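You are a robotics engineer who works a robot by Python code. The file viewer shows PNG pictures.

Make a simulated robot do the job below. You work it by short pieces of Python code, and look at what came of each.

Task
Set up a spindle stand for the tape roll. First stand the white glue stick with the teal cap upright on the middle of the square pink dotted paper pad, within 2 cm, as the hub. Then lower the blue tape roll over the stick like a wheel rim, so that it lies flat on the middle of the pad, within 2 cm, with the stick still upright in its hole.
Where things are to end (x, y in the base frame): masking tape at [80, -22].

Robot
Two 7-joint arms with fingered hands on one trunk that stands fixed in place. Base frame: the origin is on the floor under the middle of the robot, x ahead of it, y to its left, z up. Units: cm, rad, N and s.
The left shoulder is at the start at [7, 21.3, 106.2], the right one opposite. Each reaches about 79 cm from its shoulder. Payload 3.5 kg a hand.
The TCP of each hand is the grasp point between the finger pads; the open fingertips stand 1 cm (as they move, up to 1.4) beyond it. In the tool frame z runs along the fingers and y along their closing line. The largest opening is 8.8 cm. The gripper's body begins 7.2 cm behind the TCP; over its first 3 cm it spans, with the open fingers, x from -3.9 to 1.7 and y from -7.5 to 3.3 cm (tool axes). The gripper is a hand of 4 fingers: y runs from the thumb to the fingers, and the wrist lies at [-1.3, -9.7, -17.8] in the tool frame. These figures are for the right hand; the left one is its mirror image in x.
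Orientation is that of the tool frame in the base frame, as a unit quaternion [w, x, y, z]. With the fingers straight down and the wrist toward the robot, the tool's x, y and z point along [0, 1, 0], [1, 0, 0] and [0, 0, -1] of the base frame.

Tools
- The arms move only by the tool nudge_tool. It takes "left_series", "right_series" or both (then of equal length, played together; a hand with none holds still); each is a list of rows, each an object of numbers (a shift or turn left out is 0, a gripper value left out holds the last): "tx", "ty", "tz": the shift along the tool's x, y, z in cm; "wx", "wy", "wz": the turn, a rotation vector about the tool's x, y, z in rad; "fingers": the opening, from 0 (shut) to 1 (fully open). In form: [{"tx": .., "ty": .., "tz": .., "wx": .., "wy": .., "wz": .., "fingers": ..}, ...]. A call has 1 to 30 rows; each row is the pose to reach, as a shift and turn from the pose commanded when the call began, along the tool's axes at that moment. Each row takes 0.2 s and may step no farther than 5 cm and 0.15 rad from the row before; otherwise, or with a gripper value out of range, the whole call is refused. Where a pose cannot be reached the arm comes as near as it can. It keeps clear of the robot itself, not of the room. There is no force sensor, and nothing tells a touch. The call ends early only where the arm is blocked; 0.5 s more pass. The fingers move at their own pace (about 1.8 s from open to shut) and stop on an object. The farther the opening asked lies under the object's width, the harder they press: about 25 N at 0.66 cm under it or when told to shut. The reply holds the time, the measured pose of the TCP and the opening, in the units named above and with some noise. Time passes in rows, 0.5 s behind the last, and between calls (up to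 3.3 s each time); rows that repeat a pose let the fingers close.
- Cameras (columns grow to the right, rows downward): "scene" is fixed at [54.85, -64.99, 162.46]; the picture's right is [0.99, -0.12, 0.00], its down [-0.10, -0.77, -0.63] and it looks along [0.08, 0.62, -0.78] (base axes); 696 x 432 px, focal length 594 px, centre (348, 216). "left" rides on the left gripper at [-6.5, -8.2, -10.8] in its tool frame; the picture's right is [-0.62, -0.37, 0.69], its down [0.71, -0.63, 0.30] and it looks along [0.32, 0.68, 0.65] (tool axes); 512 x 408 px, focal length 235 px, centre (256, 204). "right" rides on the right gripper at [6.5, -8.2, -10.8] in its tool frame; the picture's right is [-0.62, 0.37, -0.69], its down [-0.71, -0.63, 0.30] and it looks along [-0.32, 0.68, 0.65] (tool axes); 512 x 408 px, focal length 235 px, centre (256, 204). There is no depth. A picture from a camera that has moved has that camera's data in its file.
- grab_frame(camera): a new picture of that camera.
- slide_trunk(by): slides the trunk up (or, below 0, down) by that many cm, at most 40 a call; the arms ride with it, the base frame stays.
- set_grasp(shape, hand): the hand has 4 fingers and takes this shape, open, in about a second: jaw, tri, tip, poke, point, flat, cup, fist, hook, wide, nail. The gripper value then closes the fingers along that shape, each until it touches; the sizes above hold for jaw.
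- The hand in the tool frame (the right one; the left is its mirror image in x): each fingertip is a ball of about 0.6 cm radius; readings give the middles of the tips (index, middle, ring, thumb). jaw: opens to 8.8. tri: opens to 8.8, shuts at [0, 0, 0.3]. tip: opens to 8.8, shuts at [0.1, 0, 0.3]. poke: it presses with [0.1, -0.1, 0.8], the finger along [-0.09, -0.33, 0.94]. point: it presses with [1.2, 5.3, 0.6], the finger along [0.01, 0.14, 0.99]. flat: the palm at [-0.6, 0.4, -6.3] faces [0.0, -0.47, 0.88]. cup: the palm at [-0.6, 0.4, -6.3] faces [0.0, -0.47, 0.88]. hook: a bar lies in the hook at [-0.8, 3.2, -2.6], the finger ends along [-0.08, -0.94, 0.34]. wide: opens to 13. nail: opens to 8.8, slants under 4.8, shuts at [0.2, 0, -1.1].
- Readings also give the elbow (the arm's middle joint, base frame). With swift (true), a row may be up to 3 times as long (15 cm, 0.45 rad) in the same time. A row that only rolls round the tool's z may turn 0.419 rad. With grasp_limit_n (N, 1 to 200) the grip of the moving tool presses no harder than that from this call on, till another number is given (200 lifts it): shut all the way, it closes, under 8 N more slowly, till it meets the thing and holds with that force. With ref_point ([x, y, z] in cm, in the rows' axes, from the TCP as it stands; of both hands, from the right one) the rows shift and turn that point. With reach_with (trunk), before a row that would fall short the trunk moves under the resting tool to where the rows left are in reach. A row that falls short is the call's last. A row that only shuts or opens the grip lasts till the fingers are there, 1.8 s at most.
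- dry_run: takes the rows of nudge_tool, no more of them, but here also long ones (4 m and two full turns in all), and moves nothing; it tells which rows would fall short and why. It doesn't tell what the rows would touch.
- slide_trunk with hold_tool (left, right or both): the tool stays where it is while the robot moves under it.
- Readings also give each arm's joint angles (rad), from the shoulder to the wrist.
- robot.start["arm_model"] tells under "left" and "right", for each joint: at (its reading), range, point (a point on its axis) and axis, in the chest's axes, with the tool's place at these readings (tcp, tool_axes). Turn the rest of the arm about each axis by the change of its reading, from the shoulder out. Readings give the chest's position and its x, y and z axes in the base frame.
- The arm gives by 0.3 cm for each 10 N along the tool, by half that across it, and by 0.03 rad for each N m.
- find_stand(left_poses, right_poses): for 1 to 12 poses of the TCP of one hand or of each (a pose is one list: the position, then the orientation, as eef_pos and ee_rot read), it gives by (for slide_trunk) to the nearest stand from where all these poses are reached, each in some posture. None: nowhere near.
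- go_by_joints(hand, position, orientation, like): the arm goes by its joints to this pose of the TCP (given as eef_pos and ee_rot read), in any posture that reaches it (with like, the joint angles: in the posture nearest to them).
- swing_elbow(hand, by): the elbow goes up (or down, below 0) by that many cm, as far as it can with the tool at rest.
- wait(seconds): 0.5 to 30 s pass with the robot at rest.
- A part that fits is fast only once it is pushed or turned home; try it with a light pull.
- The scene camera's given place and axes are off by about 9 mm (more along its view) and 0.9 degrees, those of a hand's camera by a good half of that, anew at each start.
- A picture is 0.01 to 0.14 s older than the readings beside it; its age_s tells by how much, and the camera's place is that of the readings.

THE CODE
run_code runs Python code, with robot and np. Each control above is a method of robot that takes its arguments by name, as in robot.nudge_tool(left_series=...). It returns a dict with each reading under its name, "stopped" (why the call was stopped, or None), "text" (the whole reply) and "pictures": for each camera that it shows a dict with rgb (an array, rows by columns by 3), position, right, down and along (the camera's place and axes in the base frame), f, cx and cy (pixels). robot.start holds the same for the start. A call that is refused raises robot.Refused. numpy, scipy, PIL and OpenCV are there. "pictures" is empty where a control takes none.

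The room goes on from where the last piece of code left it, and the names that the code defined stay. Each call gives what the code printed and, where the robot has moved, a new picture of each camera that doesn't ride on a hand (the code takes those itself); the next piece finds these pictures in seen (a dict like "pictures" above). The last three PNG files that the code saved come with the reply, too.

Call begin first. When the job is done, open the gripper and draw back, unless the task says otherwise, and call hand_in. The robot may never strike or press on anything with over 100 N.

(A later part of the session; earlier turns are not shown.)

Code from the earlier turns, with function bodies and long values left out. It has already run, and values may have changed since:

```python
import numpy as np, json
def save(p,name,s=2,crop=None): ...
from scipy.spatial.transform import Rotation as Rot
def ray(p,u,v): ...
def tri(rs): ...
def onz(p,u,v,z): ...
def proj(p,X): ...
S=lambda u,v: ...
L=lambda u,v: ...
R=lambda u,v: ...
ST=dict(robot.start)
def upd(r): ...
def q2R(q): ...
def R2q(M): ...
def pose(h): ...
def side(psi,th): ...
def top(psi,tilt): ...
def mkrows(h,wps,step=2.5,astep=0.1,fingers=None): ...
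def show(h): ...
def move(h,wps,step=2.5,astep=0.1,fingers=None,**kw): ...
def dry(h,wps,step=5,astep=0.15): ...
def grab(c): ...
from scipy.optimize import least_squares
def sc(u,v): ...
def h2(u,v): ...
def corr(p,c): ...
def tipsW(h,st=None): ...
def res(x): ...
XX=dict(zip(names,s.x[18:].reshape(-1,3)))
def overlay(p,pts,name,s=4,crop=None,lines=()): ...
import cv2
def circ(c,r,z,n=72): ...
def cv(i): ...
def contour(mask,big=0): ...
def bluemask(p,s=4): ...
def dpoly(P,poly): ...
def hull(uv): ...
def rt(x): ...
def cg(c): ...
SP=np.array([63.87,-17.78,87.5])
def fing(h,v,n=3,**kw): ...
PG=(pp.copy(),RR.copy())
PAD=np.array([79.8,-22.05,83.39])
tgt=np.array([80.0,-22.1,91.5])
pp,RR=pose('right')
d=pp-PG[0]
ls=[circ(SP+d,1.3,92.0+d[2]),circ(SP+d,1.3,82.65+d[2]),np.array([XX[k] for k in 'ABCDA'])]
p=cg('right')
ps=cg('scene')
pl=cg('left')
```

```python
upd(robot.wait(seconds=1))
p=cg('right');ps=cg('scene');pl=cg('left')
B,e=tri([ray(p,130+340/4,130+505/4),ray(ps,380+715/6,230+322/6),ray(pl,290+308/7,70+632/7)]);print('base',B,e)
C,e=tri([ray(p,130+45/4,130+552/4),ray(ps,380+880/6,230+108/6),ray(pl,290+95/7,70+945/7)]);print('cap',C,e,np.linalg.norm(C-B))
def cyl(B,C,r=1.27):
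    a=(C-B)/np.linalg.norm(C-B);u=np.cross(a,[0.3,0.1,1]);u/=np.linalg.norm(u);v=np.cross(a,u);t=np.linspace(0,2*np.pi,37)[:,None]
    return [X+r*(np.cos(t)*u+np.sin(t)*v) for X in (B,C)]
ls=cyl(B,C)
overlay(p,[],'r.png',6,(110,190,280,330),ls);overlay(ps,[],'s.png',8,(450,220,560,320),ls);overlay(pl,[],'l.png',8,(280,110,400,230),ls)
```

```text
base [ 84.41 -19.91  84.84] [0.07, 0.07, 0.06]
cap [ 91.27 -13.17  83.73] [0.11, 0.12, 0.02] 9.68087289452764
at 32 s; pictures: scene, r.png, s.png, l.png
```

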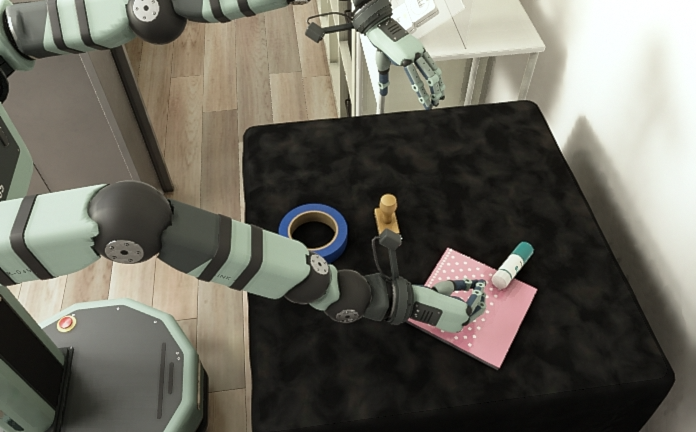

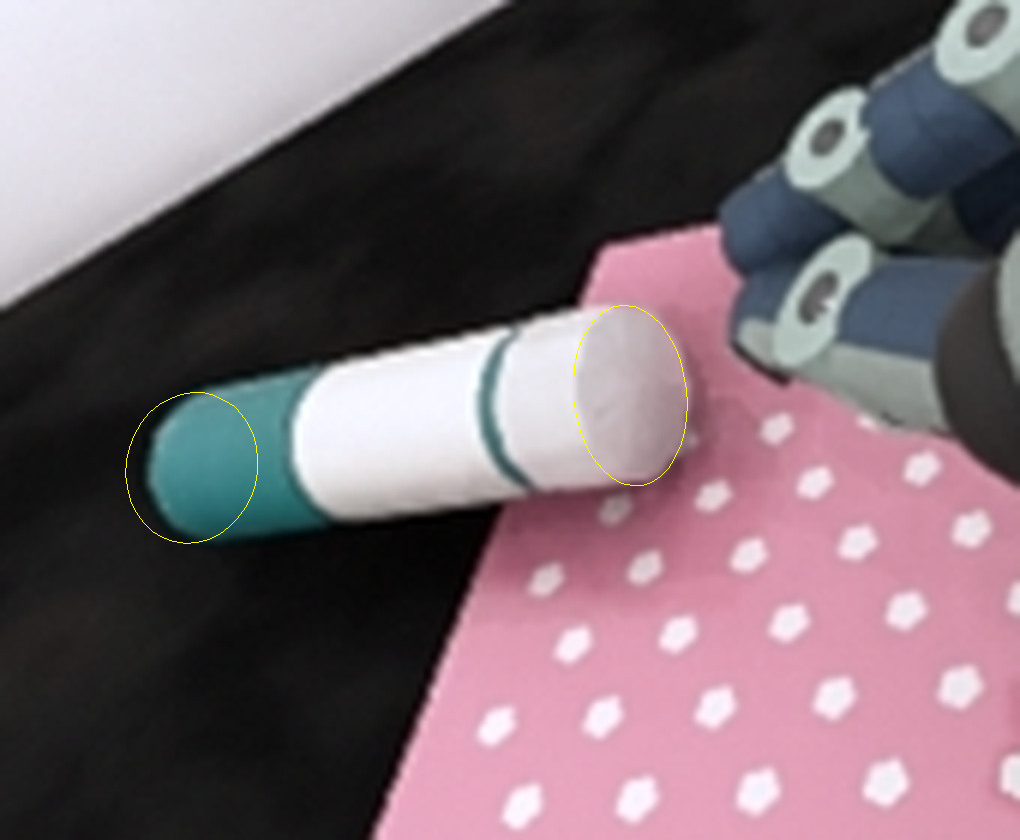

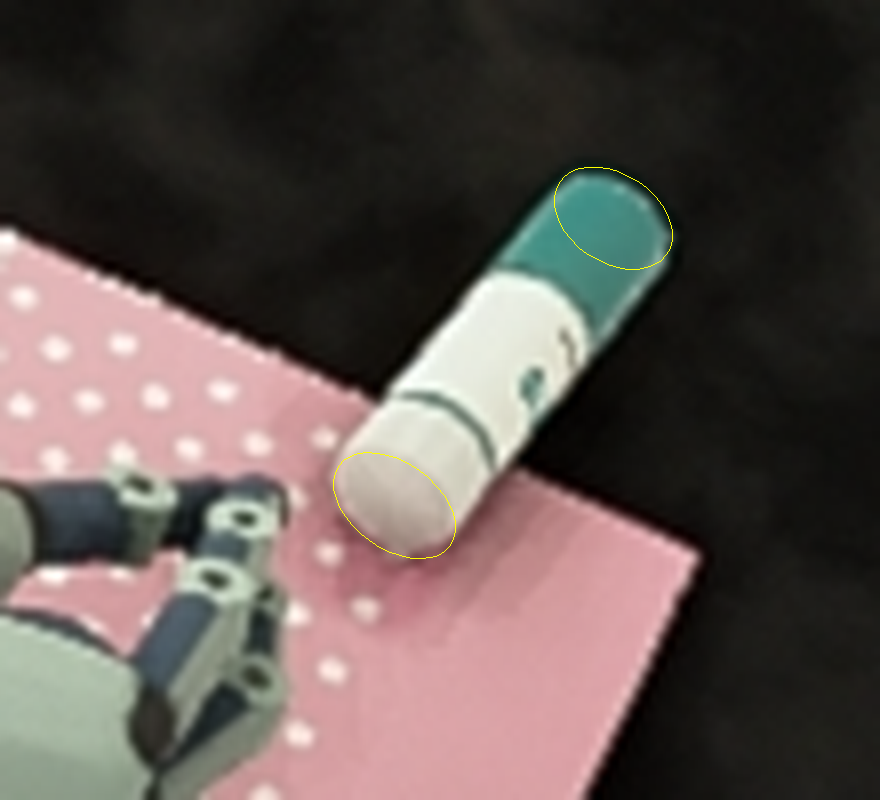

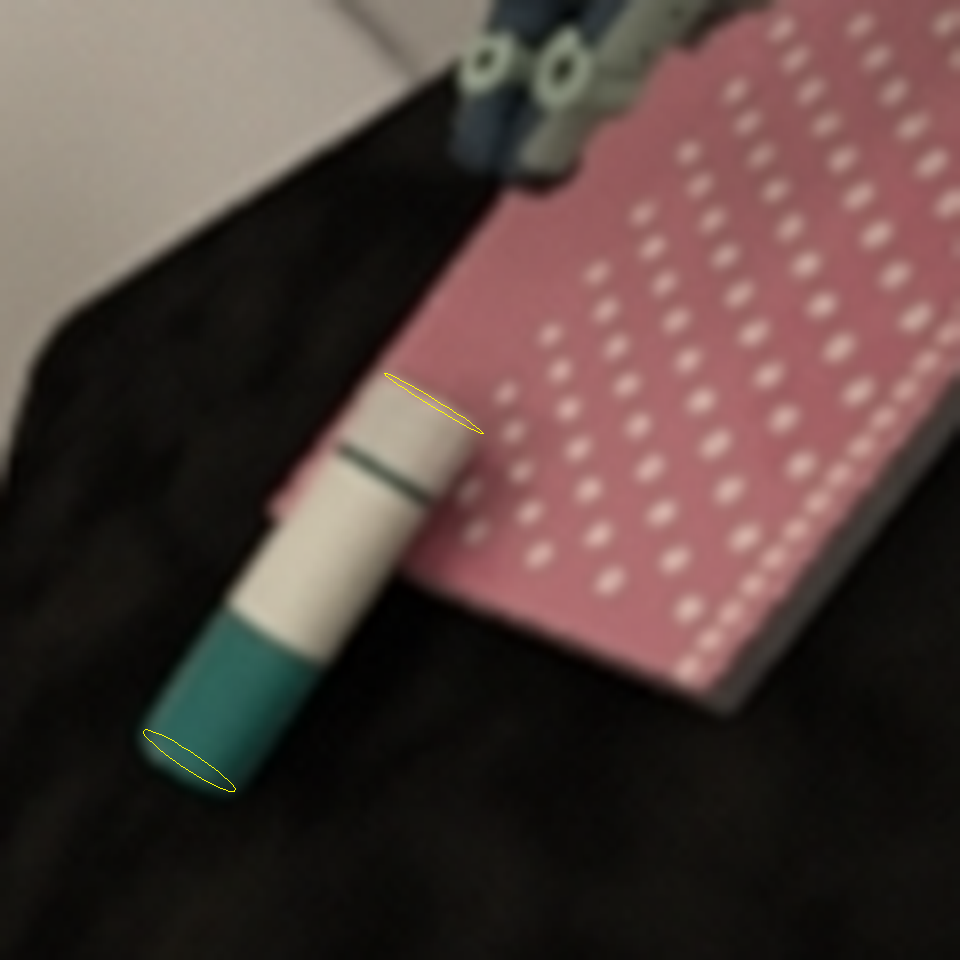

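```python
AM=robot.start['arm_model']
def fk(h,q,chest=None):
    m=AM[h];pts=np.array(m['point']);ax=np.array(m['axis']);ax/=np.linalg.norm(ax,axis=1)[:,None];dq=np.array(q)-m['at']
    Rr=np.eye(3);t=np.zeros(3);out=[]
    for i in range(7):
        out.append(Rr@pts[i]+t)
        Ri=Rot.from_rotvec(ax[i]*dq[i]).as_matrix()
        t=Rr@(pts[i]-Ri@pts[i])+t;Rr=Rr@Ri
    tcp=Rr@np.array(m['tcp'])+t;Rt=Rr@np.array(m['tool_axes']).T
    c=np.array(ST['chest position'] if chest is None else chest);A=np.array(ST['chest axes']).T
    return c+A@tcp,A@Rt,np.array(out)@A.T+c
a,b,o=fk('right',ST['right_joint angles']);print(a,ST['right_eef_pos'],'\n',o,'\nwrist in tool',(o[4:]-a)@b,ST['chest position'])
from scipy.optimize import minimize
rg=AM['right']['range']
s_=minimize(lambda q:-fk('right',q)[2][5][0],ST['right_joint angles'],bounds=rg);print('max wrist x',-s_.fun,s_.x,fk('right',s_.x)[2])
ax=(C-B)/np.linalg.norm(C-B)
for s0 in (0.3,0.8,1.5):
  for th in (20,25,30,35,40):
    r=robot.find_stand(right_poses=[list(map(float,B+s0*ax+[0,0,0.1]))+R2q(side(34,th))])
    print(s0,th,r['text'][:120].replace('\n',' | '))
```

```text
[ 79.601 -22.064  88.493] [79.74, -22.14, 88.29] 
 [[  7.21  -14.52  105.956]
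 [  7.215 -21.27  105.961]
 [ 15.748 -21.441 108.3  ]
 [ 36.419 -22.006 110.99 ]
 [ 54.668 -23.328  98.165]
 [ 59.978 -23.913  93.289]
 [ 65.266 -24.273  91.813]] 
wrist in tool [[  1.972 -13.196 -23.213]
 [ -1.266  -9.691 -17.777]
 [ -1.265  -6.375 -13.385]] [0.5, -0.04, 105.95]
max wrist x 66.38896105301401 [1.67  0.006 0.065 0.196 0.    0.469 1.426] [[  7.21  -14.52  105.956]
 [  7.216 -21.27  105.96 ]
 [ 16.023 -21.331 106.816]
 [ 36.859 -21.272 105.958]
 [ 59.191 -21.316 106.668]
 [ 66.389 -21.27  105.958]
 [ 71.517 -21.405 107.949]]
0.3 20 by: None
0.3 25 by: None
0.3 30 by: None
0.3 35 by: None
0.3 40 by: None
0.8 20 by: None
0.8 25 by: None
0.8 30 by: None
0.8 35 by: None
0.8 40 by: None
1.5 20 by: None
1.5 25 by: None
1.5 30 by: None
1.5 35 by: None
1.5 40 by: None
at 32 s; pictures: scene
```

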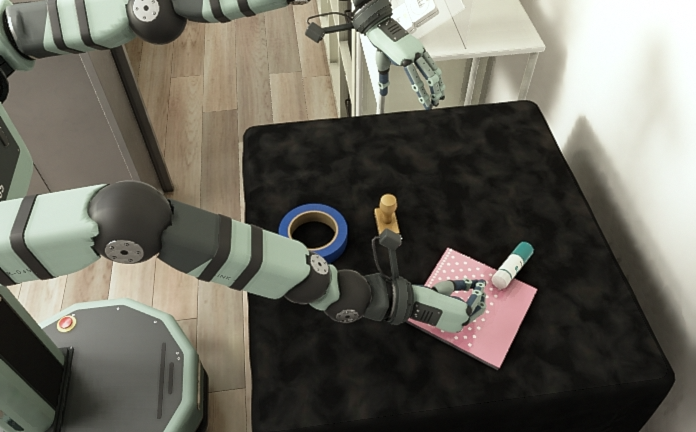

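```python
pp,RR=pose('right')
move('right',[(pp+[-3,0,5],RR),([66,-18,101],side(20,30))],fingers=0.45)
move('left',[([62,5,99],top(-65,25))])
fing('right',0.45,3)
pl=cg('left');ps=cg('scene');save(pl,'l.png',2)
c=proj(ps,ST['right_eef_pos']).astype(int);cropS=(c[0]-120,c[1]-70,c[0]+40,c[1]+60)
overlay(ps,list(tipsW('right')),'s.png',7,cropS)
```

```text
right [66.0, -17.95, 100.97] [-0.088, 0.851, 0.15, 0.495] gap 3.82 elbow [26.31, -15.64, 128.4] q [2.517, -0.173, 0.209, 1.787, 0.6, 0.304, 1.742] stopped None
left [61.26, 4.73, 99.3] [0.212, 0.953, 0.212, 0.046] gap 8.75 elbow [30.38, 33.49, 119.42] q [2.171, 0.496, 0.714, 1.412, -0.182, -0.504, -1.122] stopped None
right [66.01, -18.03, 100.96] [-0.088, 0.851, 0.15, 0.495] gap 3.82 elbow [26.32, -16.07, 128.19] q [2.524, -0.171, 0.208, 1.784, 0.597, 0.298, 1.735] stopped None
[[0.71, 2.48, 0.31], [-0.79, 2.59, 0.4], [-2.07, -0.63, -4.58], [0.05, -2.65, 0.27]]
at 38 s; pictures: scene, l.png, s.png
```

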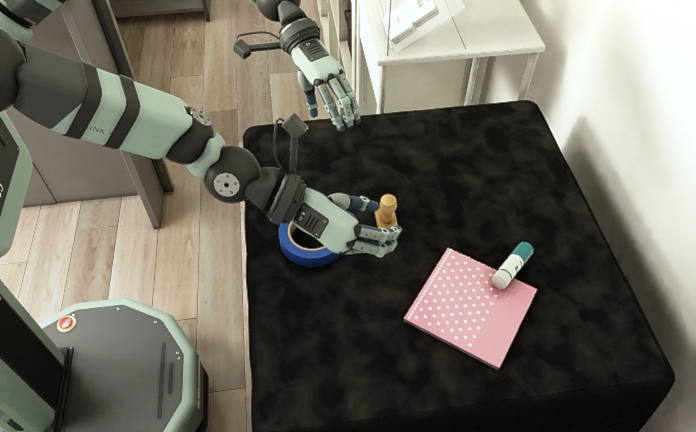

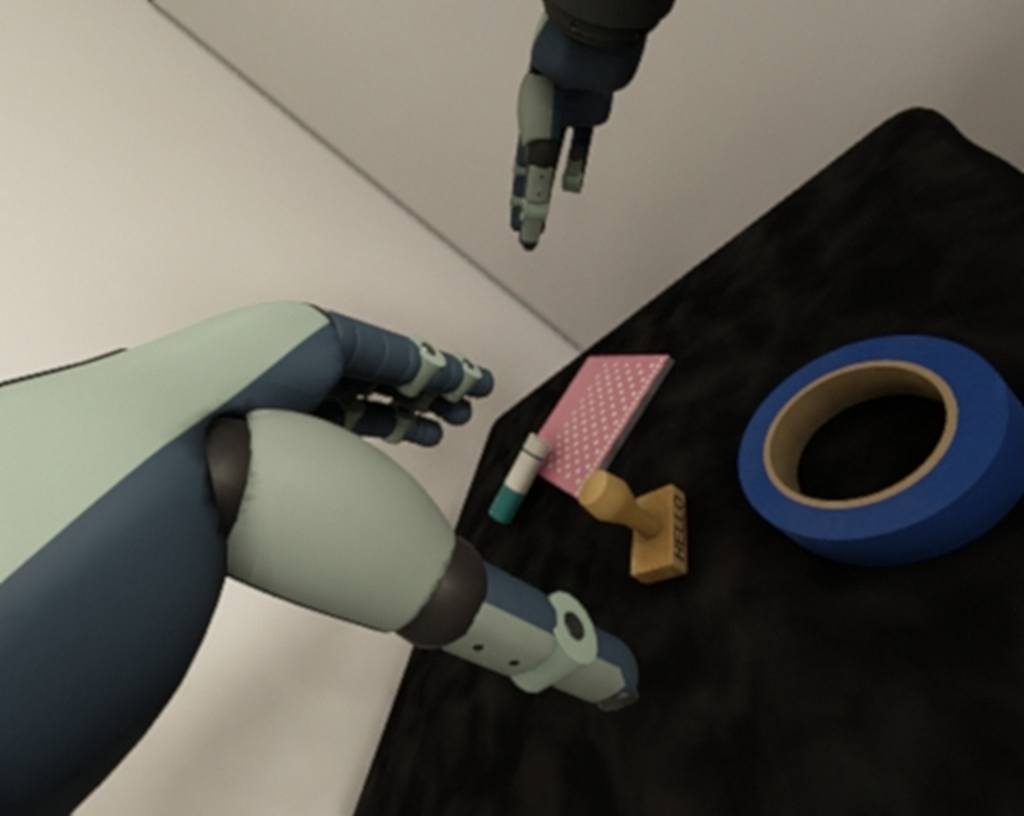

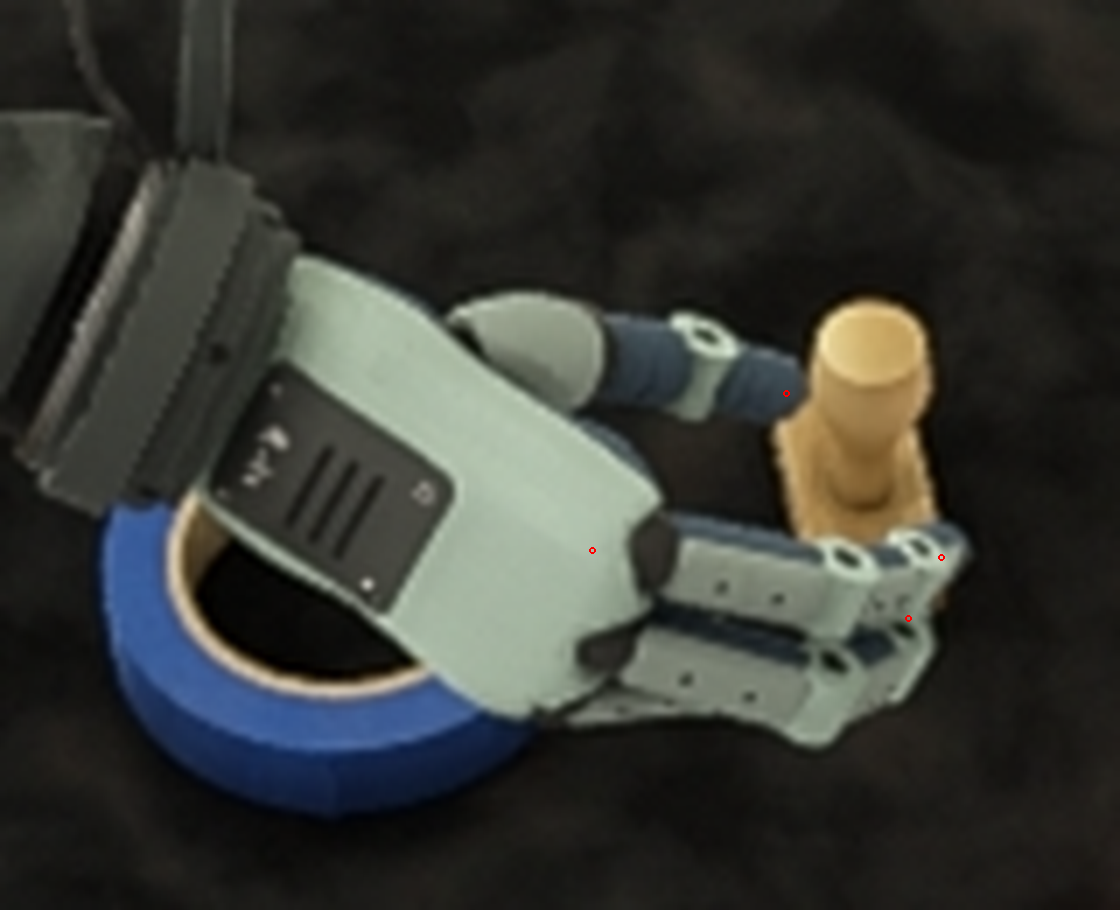

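```python
pp,RR=pose('right');print('cam in tool',RR.T@(pl['position']-pp))
gl=[pp+np.array([[x,0,-14],[x,0,1]])@RR.T for x in range(-5,3)]+[pp+np.array([[-5,0,z],[2,0,z]])@RR.T for z in range(-14,1,2)]
overlay(pl,list(tipsW('right')),'l.png',8,(230,0,350,130),gl)
for nm,uv in [('ring end a',(581,191)),('ring end b',(563,189)),('ring side',(586,160)),('mcp',(609,118)),('palm',(630,83)),('flange',(660,25))]:
    o,d=ray(pl,uv[0]/2,uv[1]/2);o=RR.T@(o-pp);d=RR.T@d
    print(nm,[ (o+d*(y-o[1])/d[1]).round(1) for y in (-4,-1,1.5)])
data=[]
pl_t=pl
for q in [cv(0),cv(1),cv(2),cv(4),pl]:
    b=bluemask(q);m=b>22
    n,lab,st,_=cv2.connectedComponentsWithStats(m.astype(np.uint8))
    uv=(proj(q,circ([56.5,-6.3],4.9,85.1))*4).astype(int);uv=uv[(uv[:,0]>0)&(uv[:,0]<m.shape[1])&(uv[:,1]>0)&(uv[:,1]<m.shape[0])]
    lb=lab[uv[:,1],uv[:,0]];m=lab==np.bincount(lb[lb>0]).argmax()
    cs,_=cv2.findContours(m.astype(np.uint8),cv2.RETR_LIST,cv2.CHAIN_APPROX_NONE)
    P=(np.concatenate([c[:,0,:] for c in cs if len(c)>100])+.5)/4
    H,W=q['rgb'].shape[:2];P=P[(P[:,0]>2)&(P[:,0]<W-2)&(P[:,1]>2)&(P[:,1]<H-2)][::12];data.append((q,P))
def rt(x):
    c=x[:2];ro,ri,zt,zb=x[2:];r=[]
    for q,P in data:
        o=hull(proj(q,np.r_[circ(c,ro,zt),circ(c,ro,zb)]));inn=proj(q,circ(c,ri,zt))
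        r+=list(np.minimum(dpoly(P,o),dpoly(P,inn)))
    return np.array(r)
t=least_squares(rt,[56.4,-6.1,5.6,4.1,85.1,82.7],loss='soft_l1',f_scale=0.5);print(t.x,np.median(t.fun));TP=t.x
ls=[circ(TP,TP[2],TP[4]),circ(TP,TP[2],TP[5]),circ(TP,TP[3],TP[4]),circ(TP,3.8,TP[4]),circ(TP,3.8,TP[5])]
overlay(pl,[],'l2.png',6,(360,150,512,300),ls)
```

```text
cam in tool [  1.791 -34.127  -5.552]
ring end a [array([-2.3, -4. , -3.1]), array([-2.7, -1. , -2.9]), array([-3. ,  1.5, -2.7])]
ring end b [array([-1.2, -4. , -3. ]), array([-1.5, -1. , -2.8]), array([-1.7,  1.5, -2.6])]
ring side [array([-2.2, -4. , -4.7]), array([-2.5, -1. , -4.6]), array([-2.9,  1.5, -4.6])]
mcp [array([-2.9, -4. , -6.9]), array([-3.4, -1. , -7. ]), array([-3.8,  1.5, -7.1])]
palm [array([-3.6, -4. , -8.6]), array([-4.1, -1. , -8.9]), array([-4.6,  1.5, -9.2])]
flange [array([ -4.4,  -4. , -11.2]), array([ -5. ,  -1. , -11.7]), array([ -5.5,   1.5, -12.2])]
[57.049 -5.808  5.755  4.286 84.86  82.603] 0.8285690996309603
at 38 s; pictures: l.png, l2.png
```

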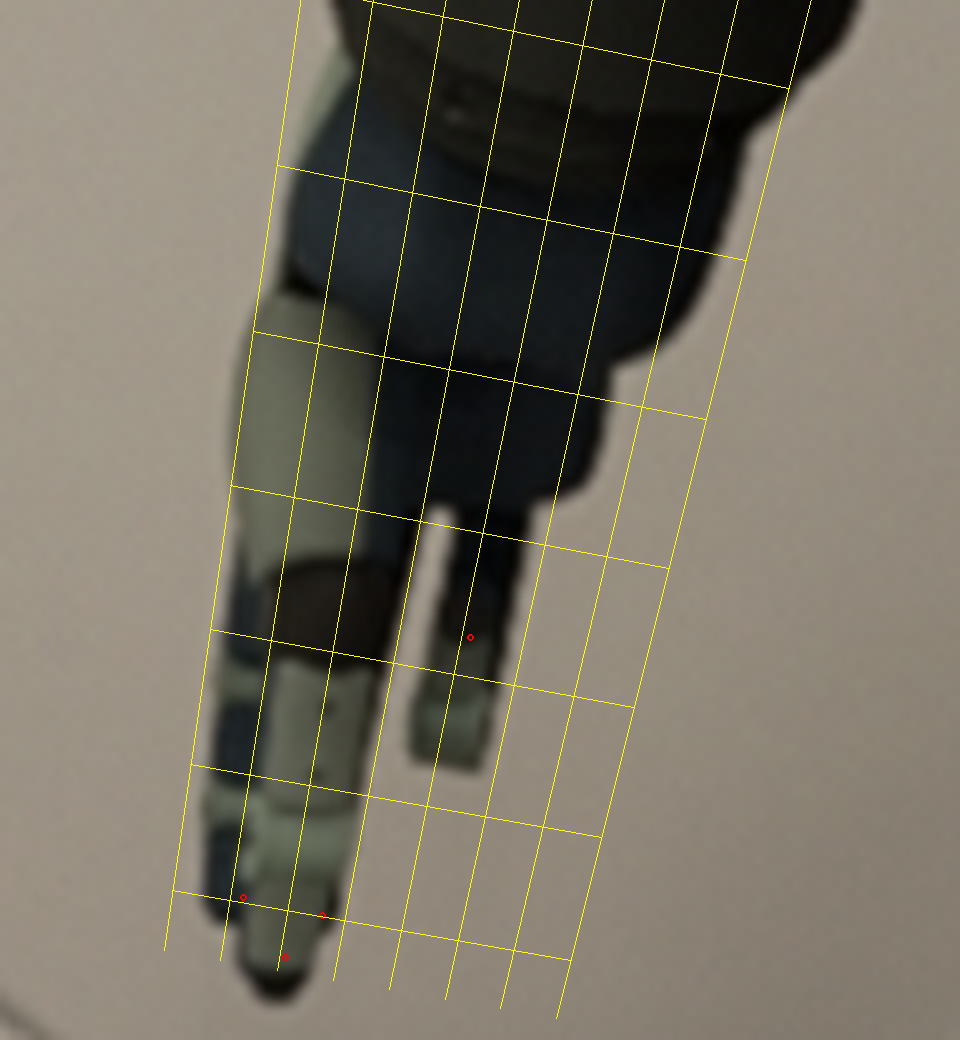

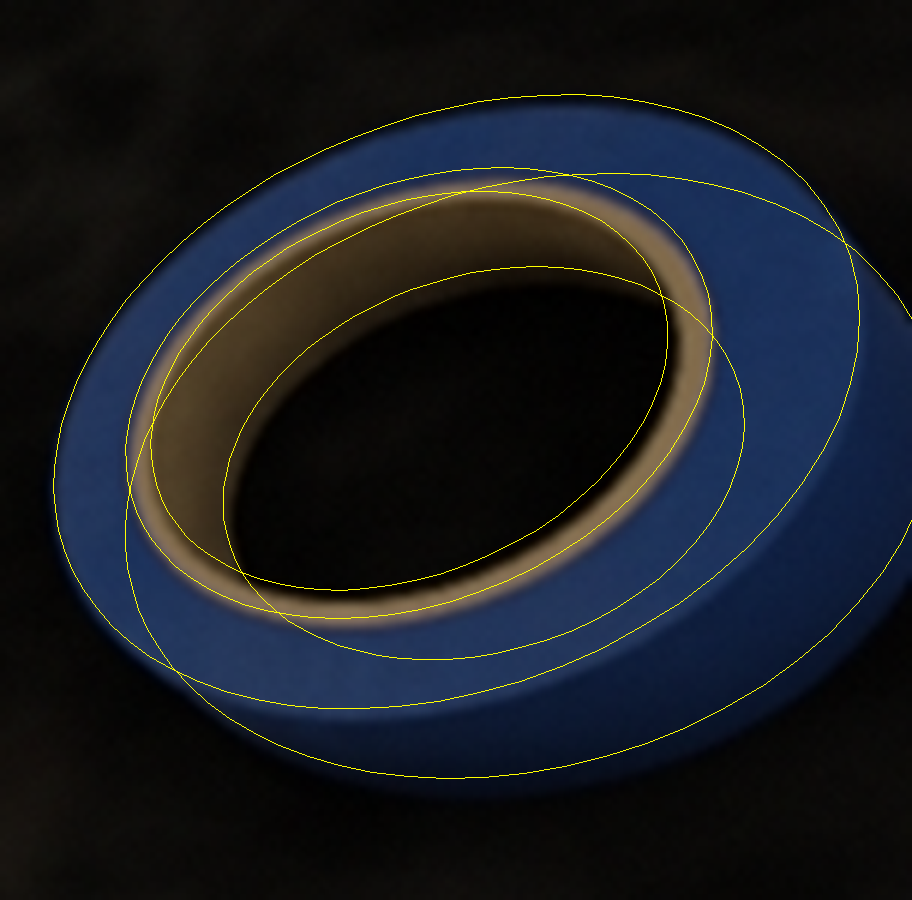

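```python
r=upd(robot.slide_trunk(by=-10,hold_tool='both'));show('right');show('left');print(ST['chest position'])
ax=(C-B)/np.linalg.norm(C-B);fh=np.array([ax[0],ax[1],0]);fh/=np.linalg.norm(fh)
for psi,th,s0 in [(38,27,0.6),(38,27,1.0),(35,25,1.2),(40,27,0.9),(33,24,1.5)]:
    G=B+s0*fh;G[2]=85.1;M=side(psi,th);print(psi,th,s0,G)
    dry('right',[(G-7*fh+[0,0,6],M),(G-3*fh,M),(G-1*fh,M),(G,M)])
```

```text
right [66.06, -18.02, 101.01] [-0.088, 0.851, 0.15, 0.495] gap 3.82 elbow [21.9, -16.96, 121.47] q [2.714, -0.126, 0.227, 1.693, 0.559, 0.063, 1.574] stopped None
left [61.37, 4.71, 99.28] [0.212, 0.953, 0.212, 0.045] gap 8.75 elbow [28.43, 32.63, 113.05] q [2.304, 0.461, 0.782, 1.279, -0.099, -0.689, -1.0] stopped None
[0.36, 0.01, 96.18]
38 27 0.6 [ 84.838 -19.489  85.1  ]
every row is in reach
right fingertips at the last pose, as now bent (base frame): [[86.9, -21.1, 85.5], [86.4, -21.6, 84.2], [80.5, -22.1, 85.3], [83.4, -17.2, 84.9]]
38 27 1.0 [ 85.123 -19.209  85.1  ]
every row is in reach
right fingertips at the last pose, as now bent (base frame): [[87.1, -20.8, 85.5], [86.7, -21.3, 84.2], [80.8, -21.8, 85.3], [83.7, -16.9, 84.9]]
35 25 1.2 [ 85.266 -19.069  85.1  ]
every row is in reach
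right fingertips at the last pose, as now bent (base frame): [[87.2, -20.8, 85.6], [86.7, -21.2, 84.2], [80.8, -21.5, 85.1], [84.0, -16.7, 84.9]]
40 27 0.9 [ 85.052 -19.279  85.1  ]
every row is in reach
right fingertips at the last pose, as now bent (base frame): [[87.1, -20.8, 85.5], [86.7, -21.3, 84.2], [80.8, -22.1, 85.3], [83.5, -17.0, 84.9]]
33 24 1.5 [ 85.48  -18.859  85.1  ]
every row is in reach
right fingertips at the last pose, as now bent (base frame): [[87.3, -20.6, 85.6], [86.9, -21.1, 84.2], [80.9, -21.1, 85.0], [84.3, -16.4, 84.9]]
at 40 s; pictures: scene
```

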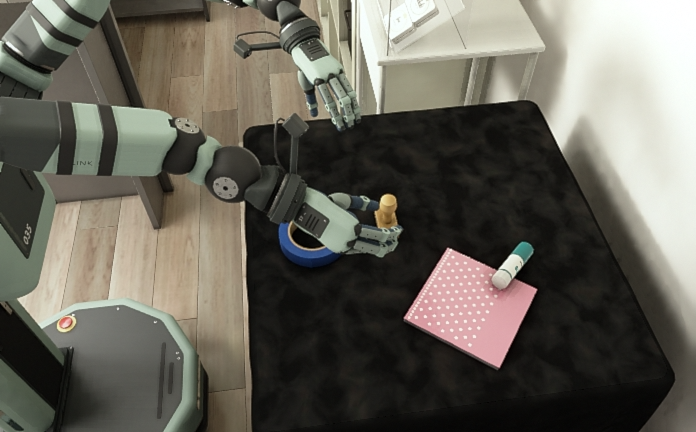

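```python
M=side(39,27);G=B+1.0*fh;G[2]=85.1
move('right',[(G-8*fh+[0,0,7],M),(G-4*fh+[0,0,1.2],M)],step=1.5,fingers=0.55)
move('left',[([71,3,98],top(-60,25))])
ls=cyl(B,B+9.4*ax)+[np.array([XX[k] for k in 'ABCDA'])]
def look(ls=(),cr=(110,150,340,360),cs=(400,220,560,350),cl=None,sl=5):
    global p,ps,pl
    T=list(tipsW('right'))
    p=cg('right');overlay(p,T,'r.png',4,cr,ls)
    ps=cg('scene');overlay(ps,T,'s.png',6,cs,ls)
    pl=cg('left')
    if cl is None:
        c=proj(pl,ST['right_eef_pos']).astype(int);cl=(c[0]-90,c[1]-90,c[0]+90,c[1]+90)
    overlay(pl,T,'l.png',sl,cl,ls)
look(ls)
```

```text
right [82.35, -21.86, 86.37] [-0.175, 0.804, 0.287, 0.49] gap 4.87 elbow [35.67, -24.05, 103.87] q [1.93, 0.106, 0.089, 0.817, -0.003, 0.084, 1.141] stopped None
left [71.29, 2.86, 98.02] [0.212, 0.943, 0.251, 0.058] gap 8.75 elbow [34.76, 23.24, 105.84] q [1.969, 0.14, 0.857, 0.506, -0.108, -0.937, -0.956] stopped None
at 46 s; pictures: scene, r.png, s.png, l.png
```

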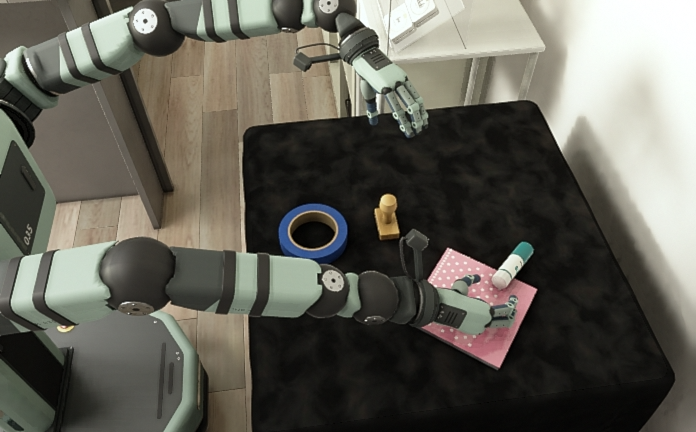

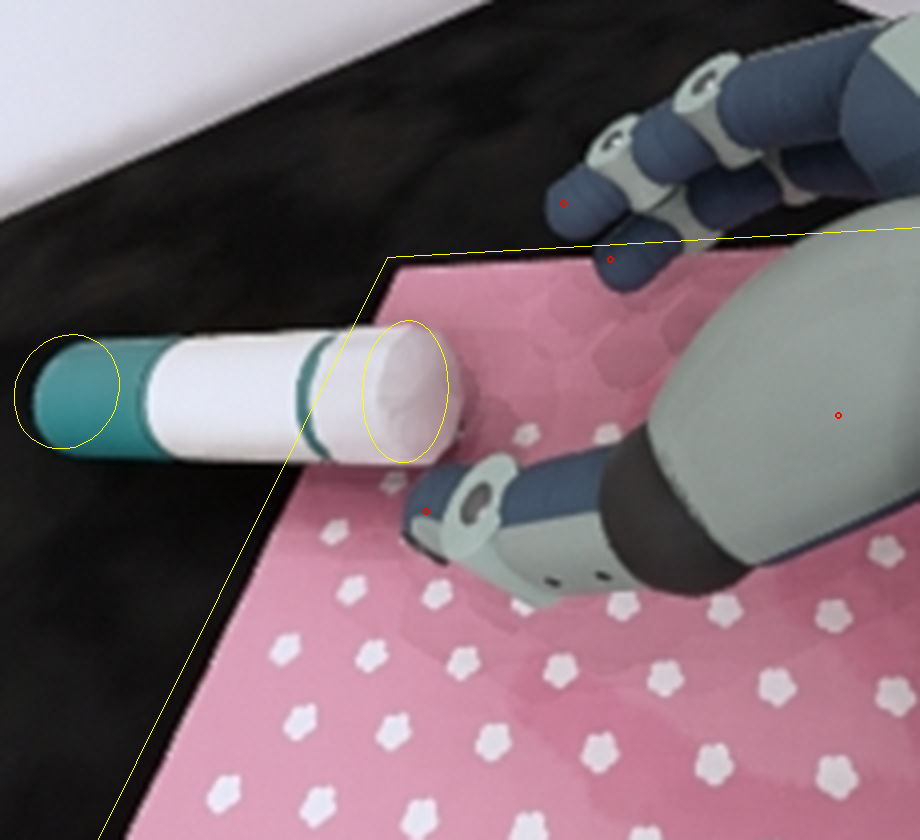

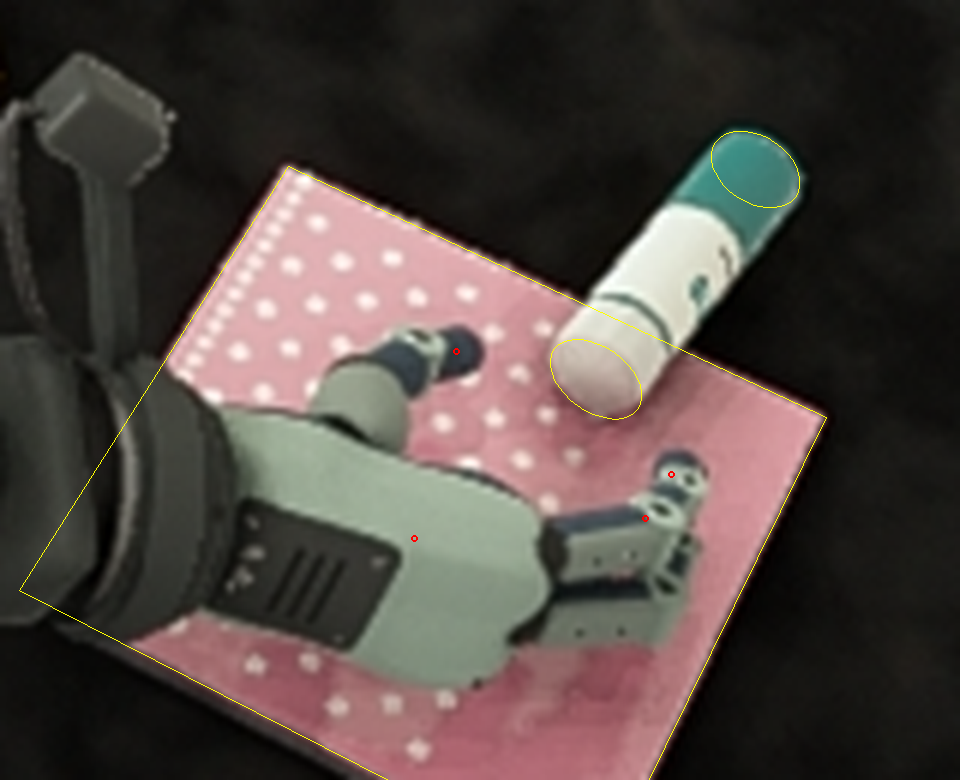

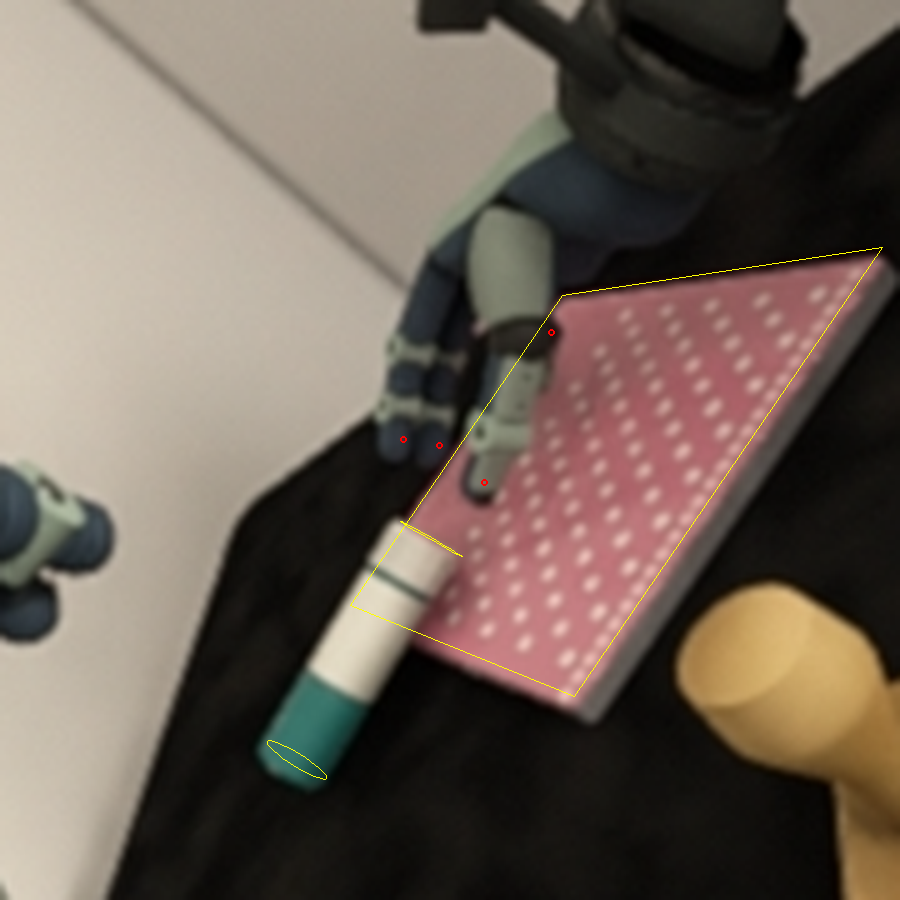

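```python
M=side(38,27);G=B+1.1*fh;G[2]=85.15
move('right',[(G-2*fh+[0,0,0.2],M),(G,M)],step=0.5)
upd(robot.wait(seconds=0.5));show('right')
lat=np.array([fh[1],-fh[0],0])
def rel():
    T=tipsW('right');print('tips along,lat,z\n',np.c_[(T-B)@fh,(T-B)@lat,T[:,2]])
rel();look(ls)
```

```text
right [85.5, -19.17, 85.1] [-0.167, 0.807, 0.276, 0.494] gap 4.87 elbow [36.58, -21.15, 94.16] q [1.63, 0.003, 0.072, 0.222, 0.07, -0.199, 1.206] stopped None
right [85.49, -19.15, 85.14] [-0.167, 0.807, 0.277, 0.495] gap 4.87 elbow [36.61, -21.17, 94.55] q [1.642, 0.003, 0.066, 0.246, 0.068, -0.187, 1.211] stopped None
tips along,lat,z
 [[ 1.546  3.252 85.69 ]
 [ 0.908  3.182 84.39 ]
 [-3.608 -1.004 85.376]
 [ 2.015 -2.832 84.97 ]]
at 49 s; pictures: scene, r.png, s.png, l.png
```

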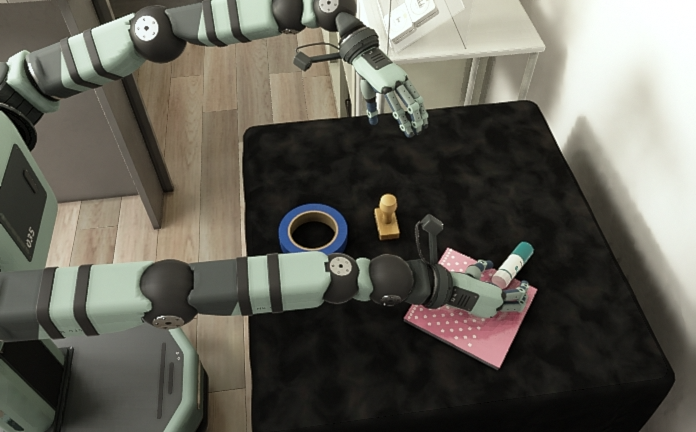

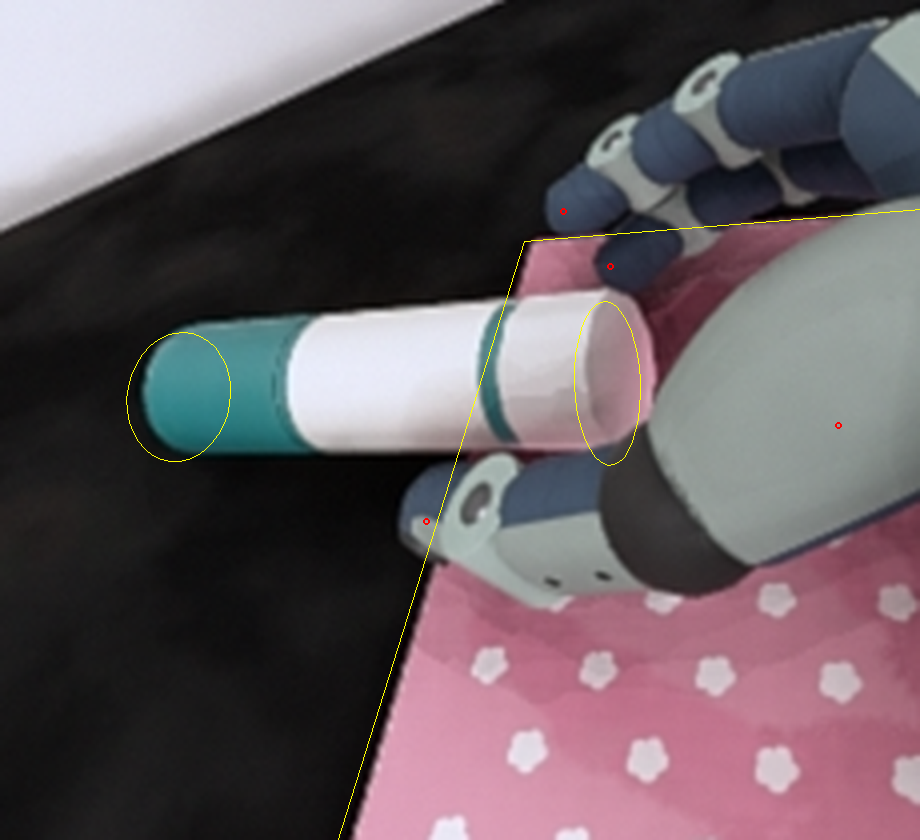

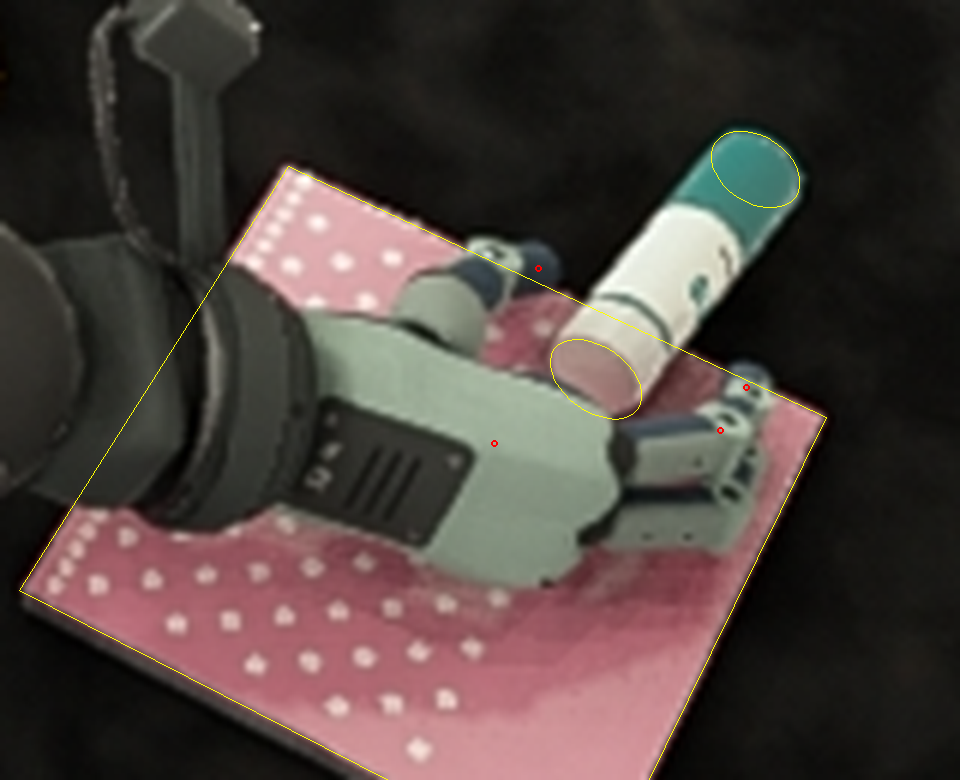

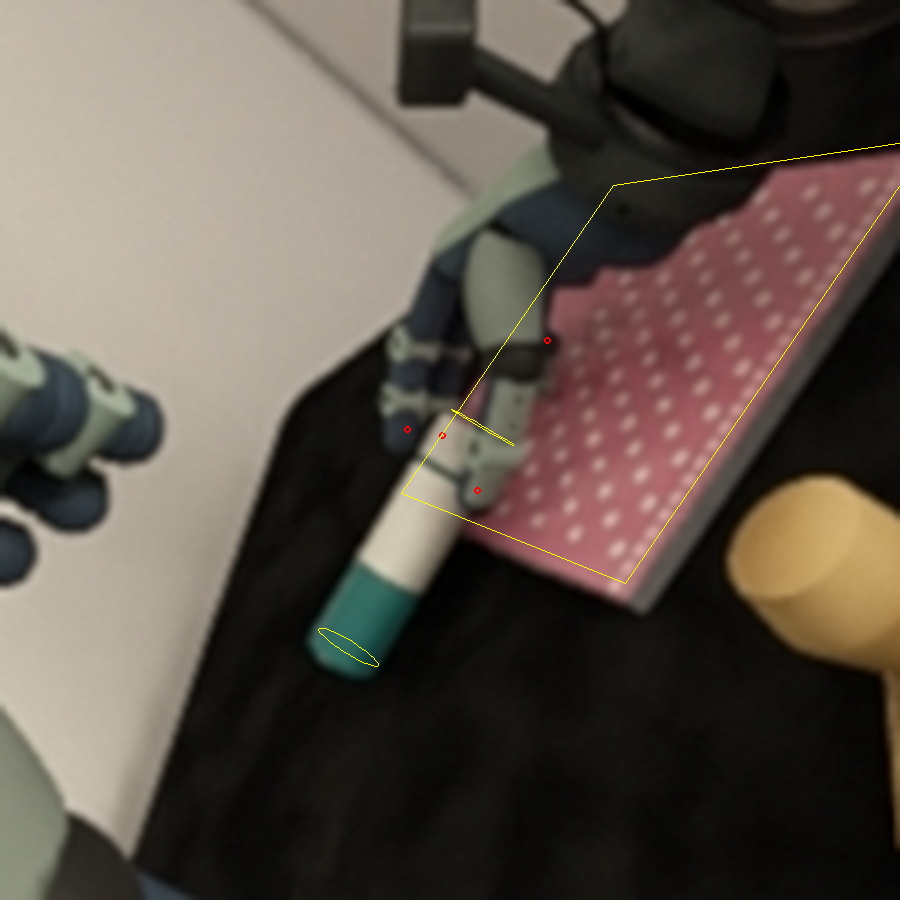

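```python
upd(robot.nudge_tool(right_series=[{'ty':-0.15,'tx':-0.1}]*2))
fing('right',0.38,3);rel()
fing('right',0.0,8,grasp_limit_n=7)
upd(robot.wait(seconds=1));show('right');rel();look(ls)
```

```text
right [85.4, -19.08, 85.09] [-0.167, 0.807, 0.277, 0.495] gap 3.42 elbow [36.63, -21.34, 95.69] q [1.67, 0.005, 0.073, 0.304, 0.072, -0.157, 1.208] stopped None
[[0.7, 2.37, 0.35], [-0.79, 2.21, 0.35], [-2.07, -0.63, -4.58], [-0.02, -2.35, 0.31]]
tips along,lat,z
 [[ 1.634  2.527 85.565]
 [ 0.98   2.295 84.238]
 [-3.623 -1.117 85.326]
 [ 1.83  -2.2   84.92 ]]
right [85.4, -19.07, 85.09] [-0.167, 0.807, 0.277, 0.495] gap 1.77 elbow [36.63, -21.34, 95.69] q [1.67, 0.005, 0.073, 0.304, 0.072, -0.157, 1.208] stopped None
[[0.8, 1.38, 0.32], [-0.67, 1.51, 0.3], [-2.11, -0.38, -5.49], [0.15, -1.68, 0.32]]
right [85.4, -19.08, 85.09] [-0.167, 0.807, 0.277, 0.495] gap 1.73 elbow [36.63, -21.34, 95.69] q [1.67, 0.005, 0.073, 0.304, 0.072, -0.157, 1.208] stopped None
tips along,lat,z
 [[ 1.77   1.546 85.664]
 [ 1.072  1.6   84.364]
 [-4.475 -0.968 85.705]
 [ 1.837 -1.525 85.07 ]]
at 55 s; pictures: scene, r.png, s.png, l.png
```

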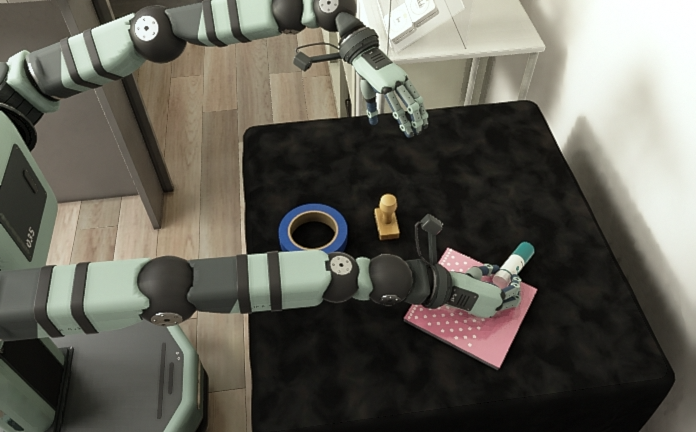

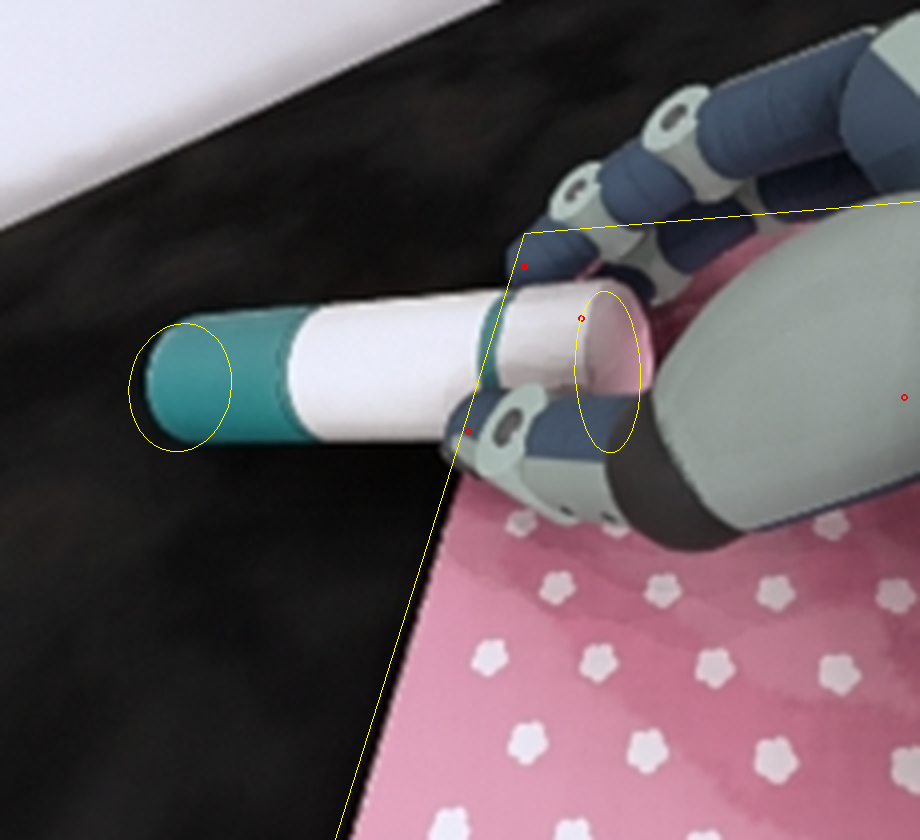

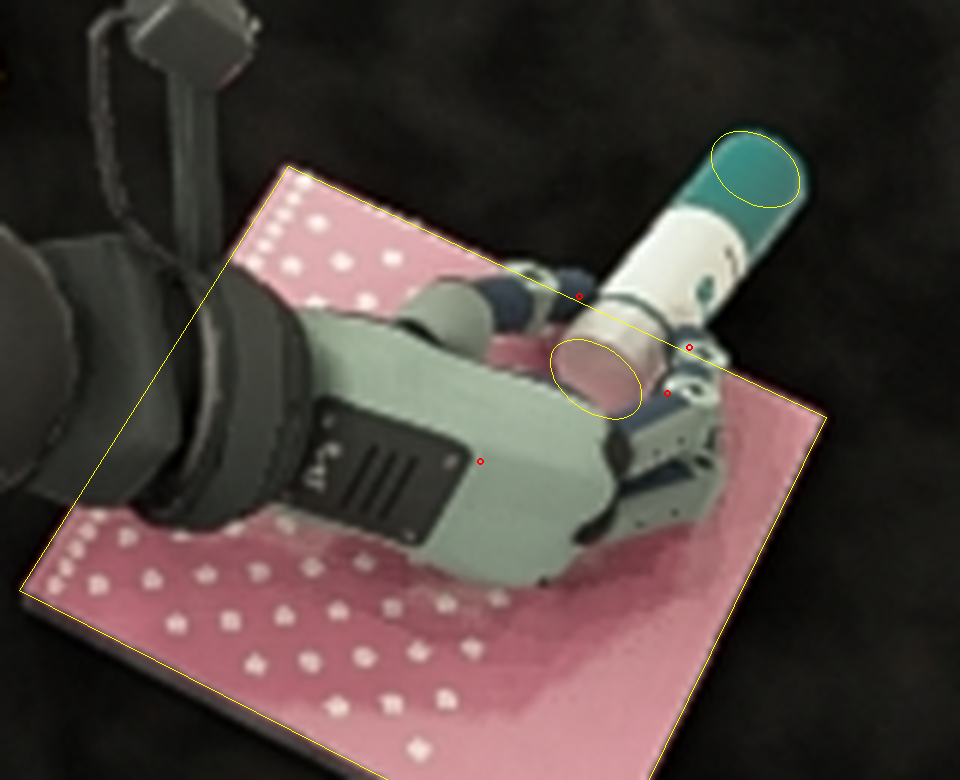

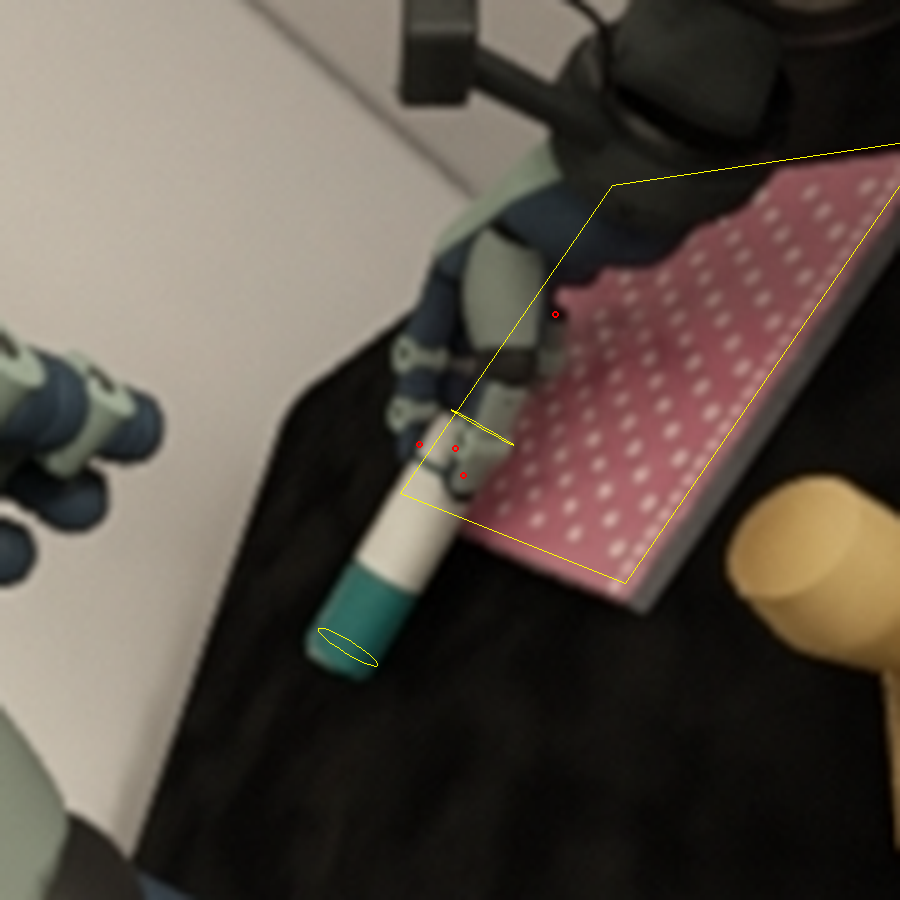

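```python
pp,RR=pose('right');PG2=(pp.copy(),RR.copy())
Bt=RR.T@(B-pp);At=RR.T@ax
move('right',[(pp-1.5*fh+[0,0,1.3],RR),(pp-7*fh+[0,0,1.6],RR)],step=0.5)
print(ST['right_fingertips'])
def held():
    pp,RR=pose('right');b=pp+RR@Bt;return b,b+9.4*RR@At
print(held())
look(cyl(*held())+[np.array([XX[k] for k in 'ABCDA'])],cs=(380,220,560,370))
```

```text
right [79.9, -24.12, 86.78] [-0.167, 0.807, 0.277, 0.495] gap 1.53 elbow [33.89, -25.08, 106.89] q [2.072, 0.138, 0.049, 1.056, -0.01, 0.188, 1.148] stopped None
[[0.85, 1.24, 0.36], [-0.79, 1.46, 0.34], [-2.11, -0.38, -5.49], [0.04, -1.68, 0.27]]
(array([ 78.91, -24.95,  86.53]), array([ 85.571, -18.406,  85.452]))
at 59 s; pictures: scene, r.png, s.png, l.png
```

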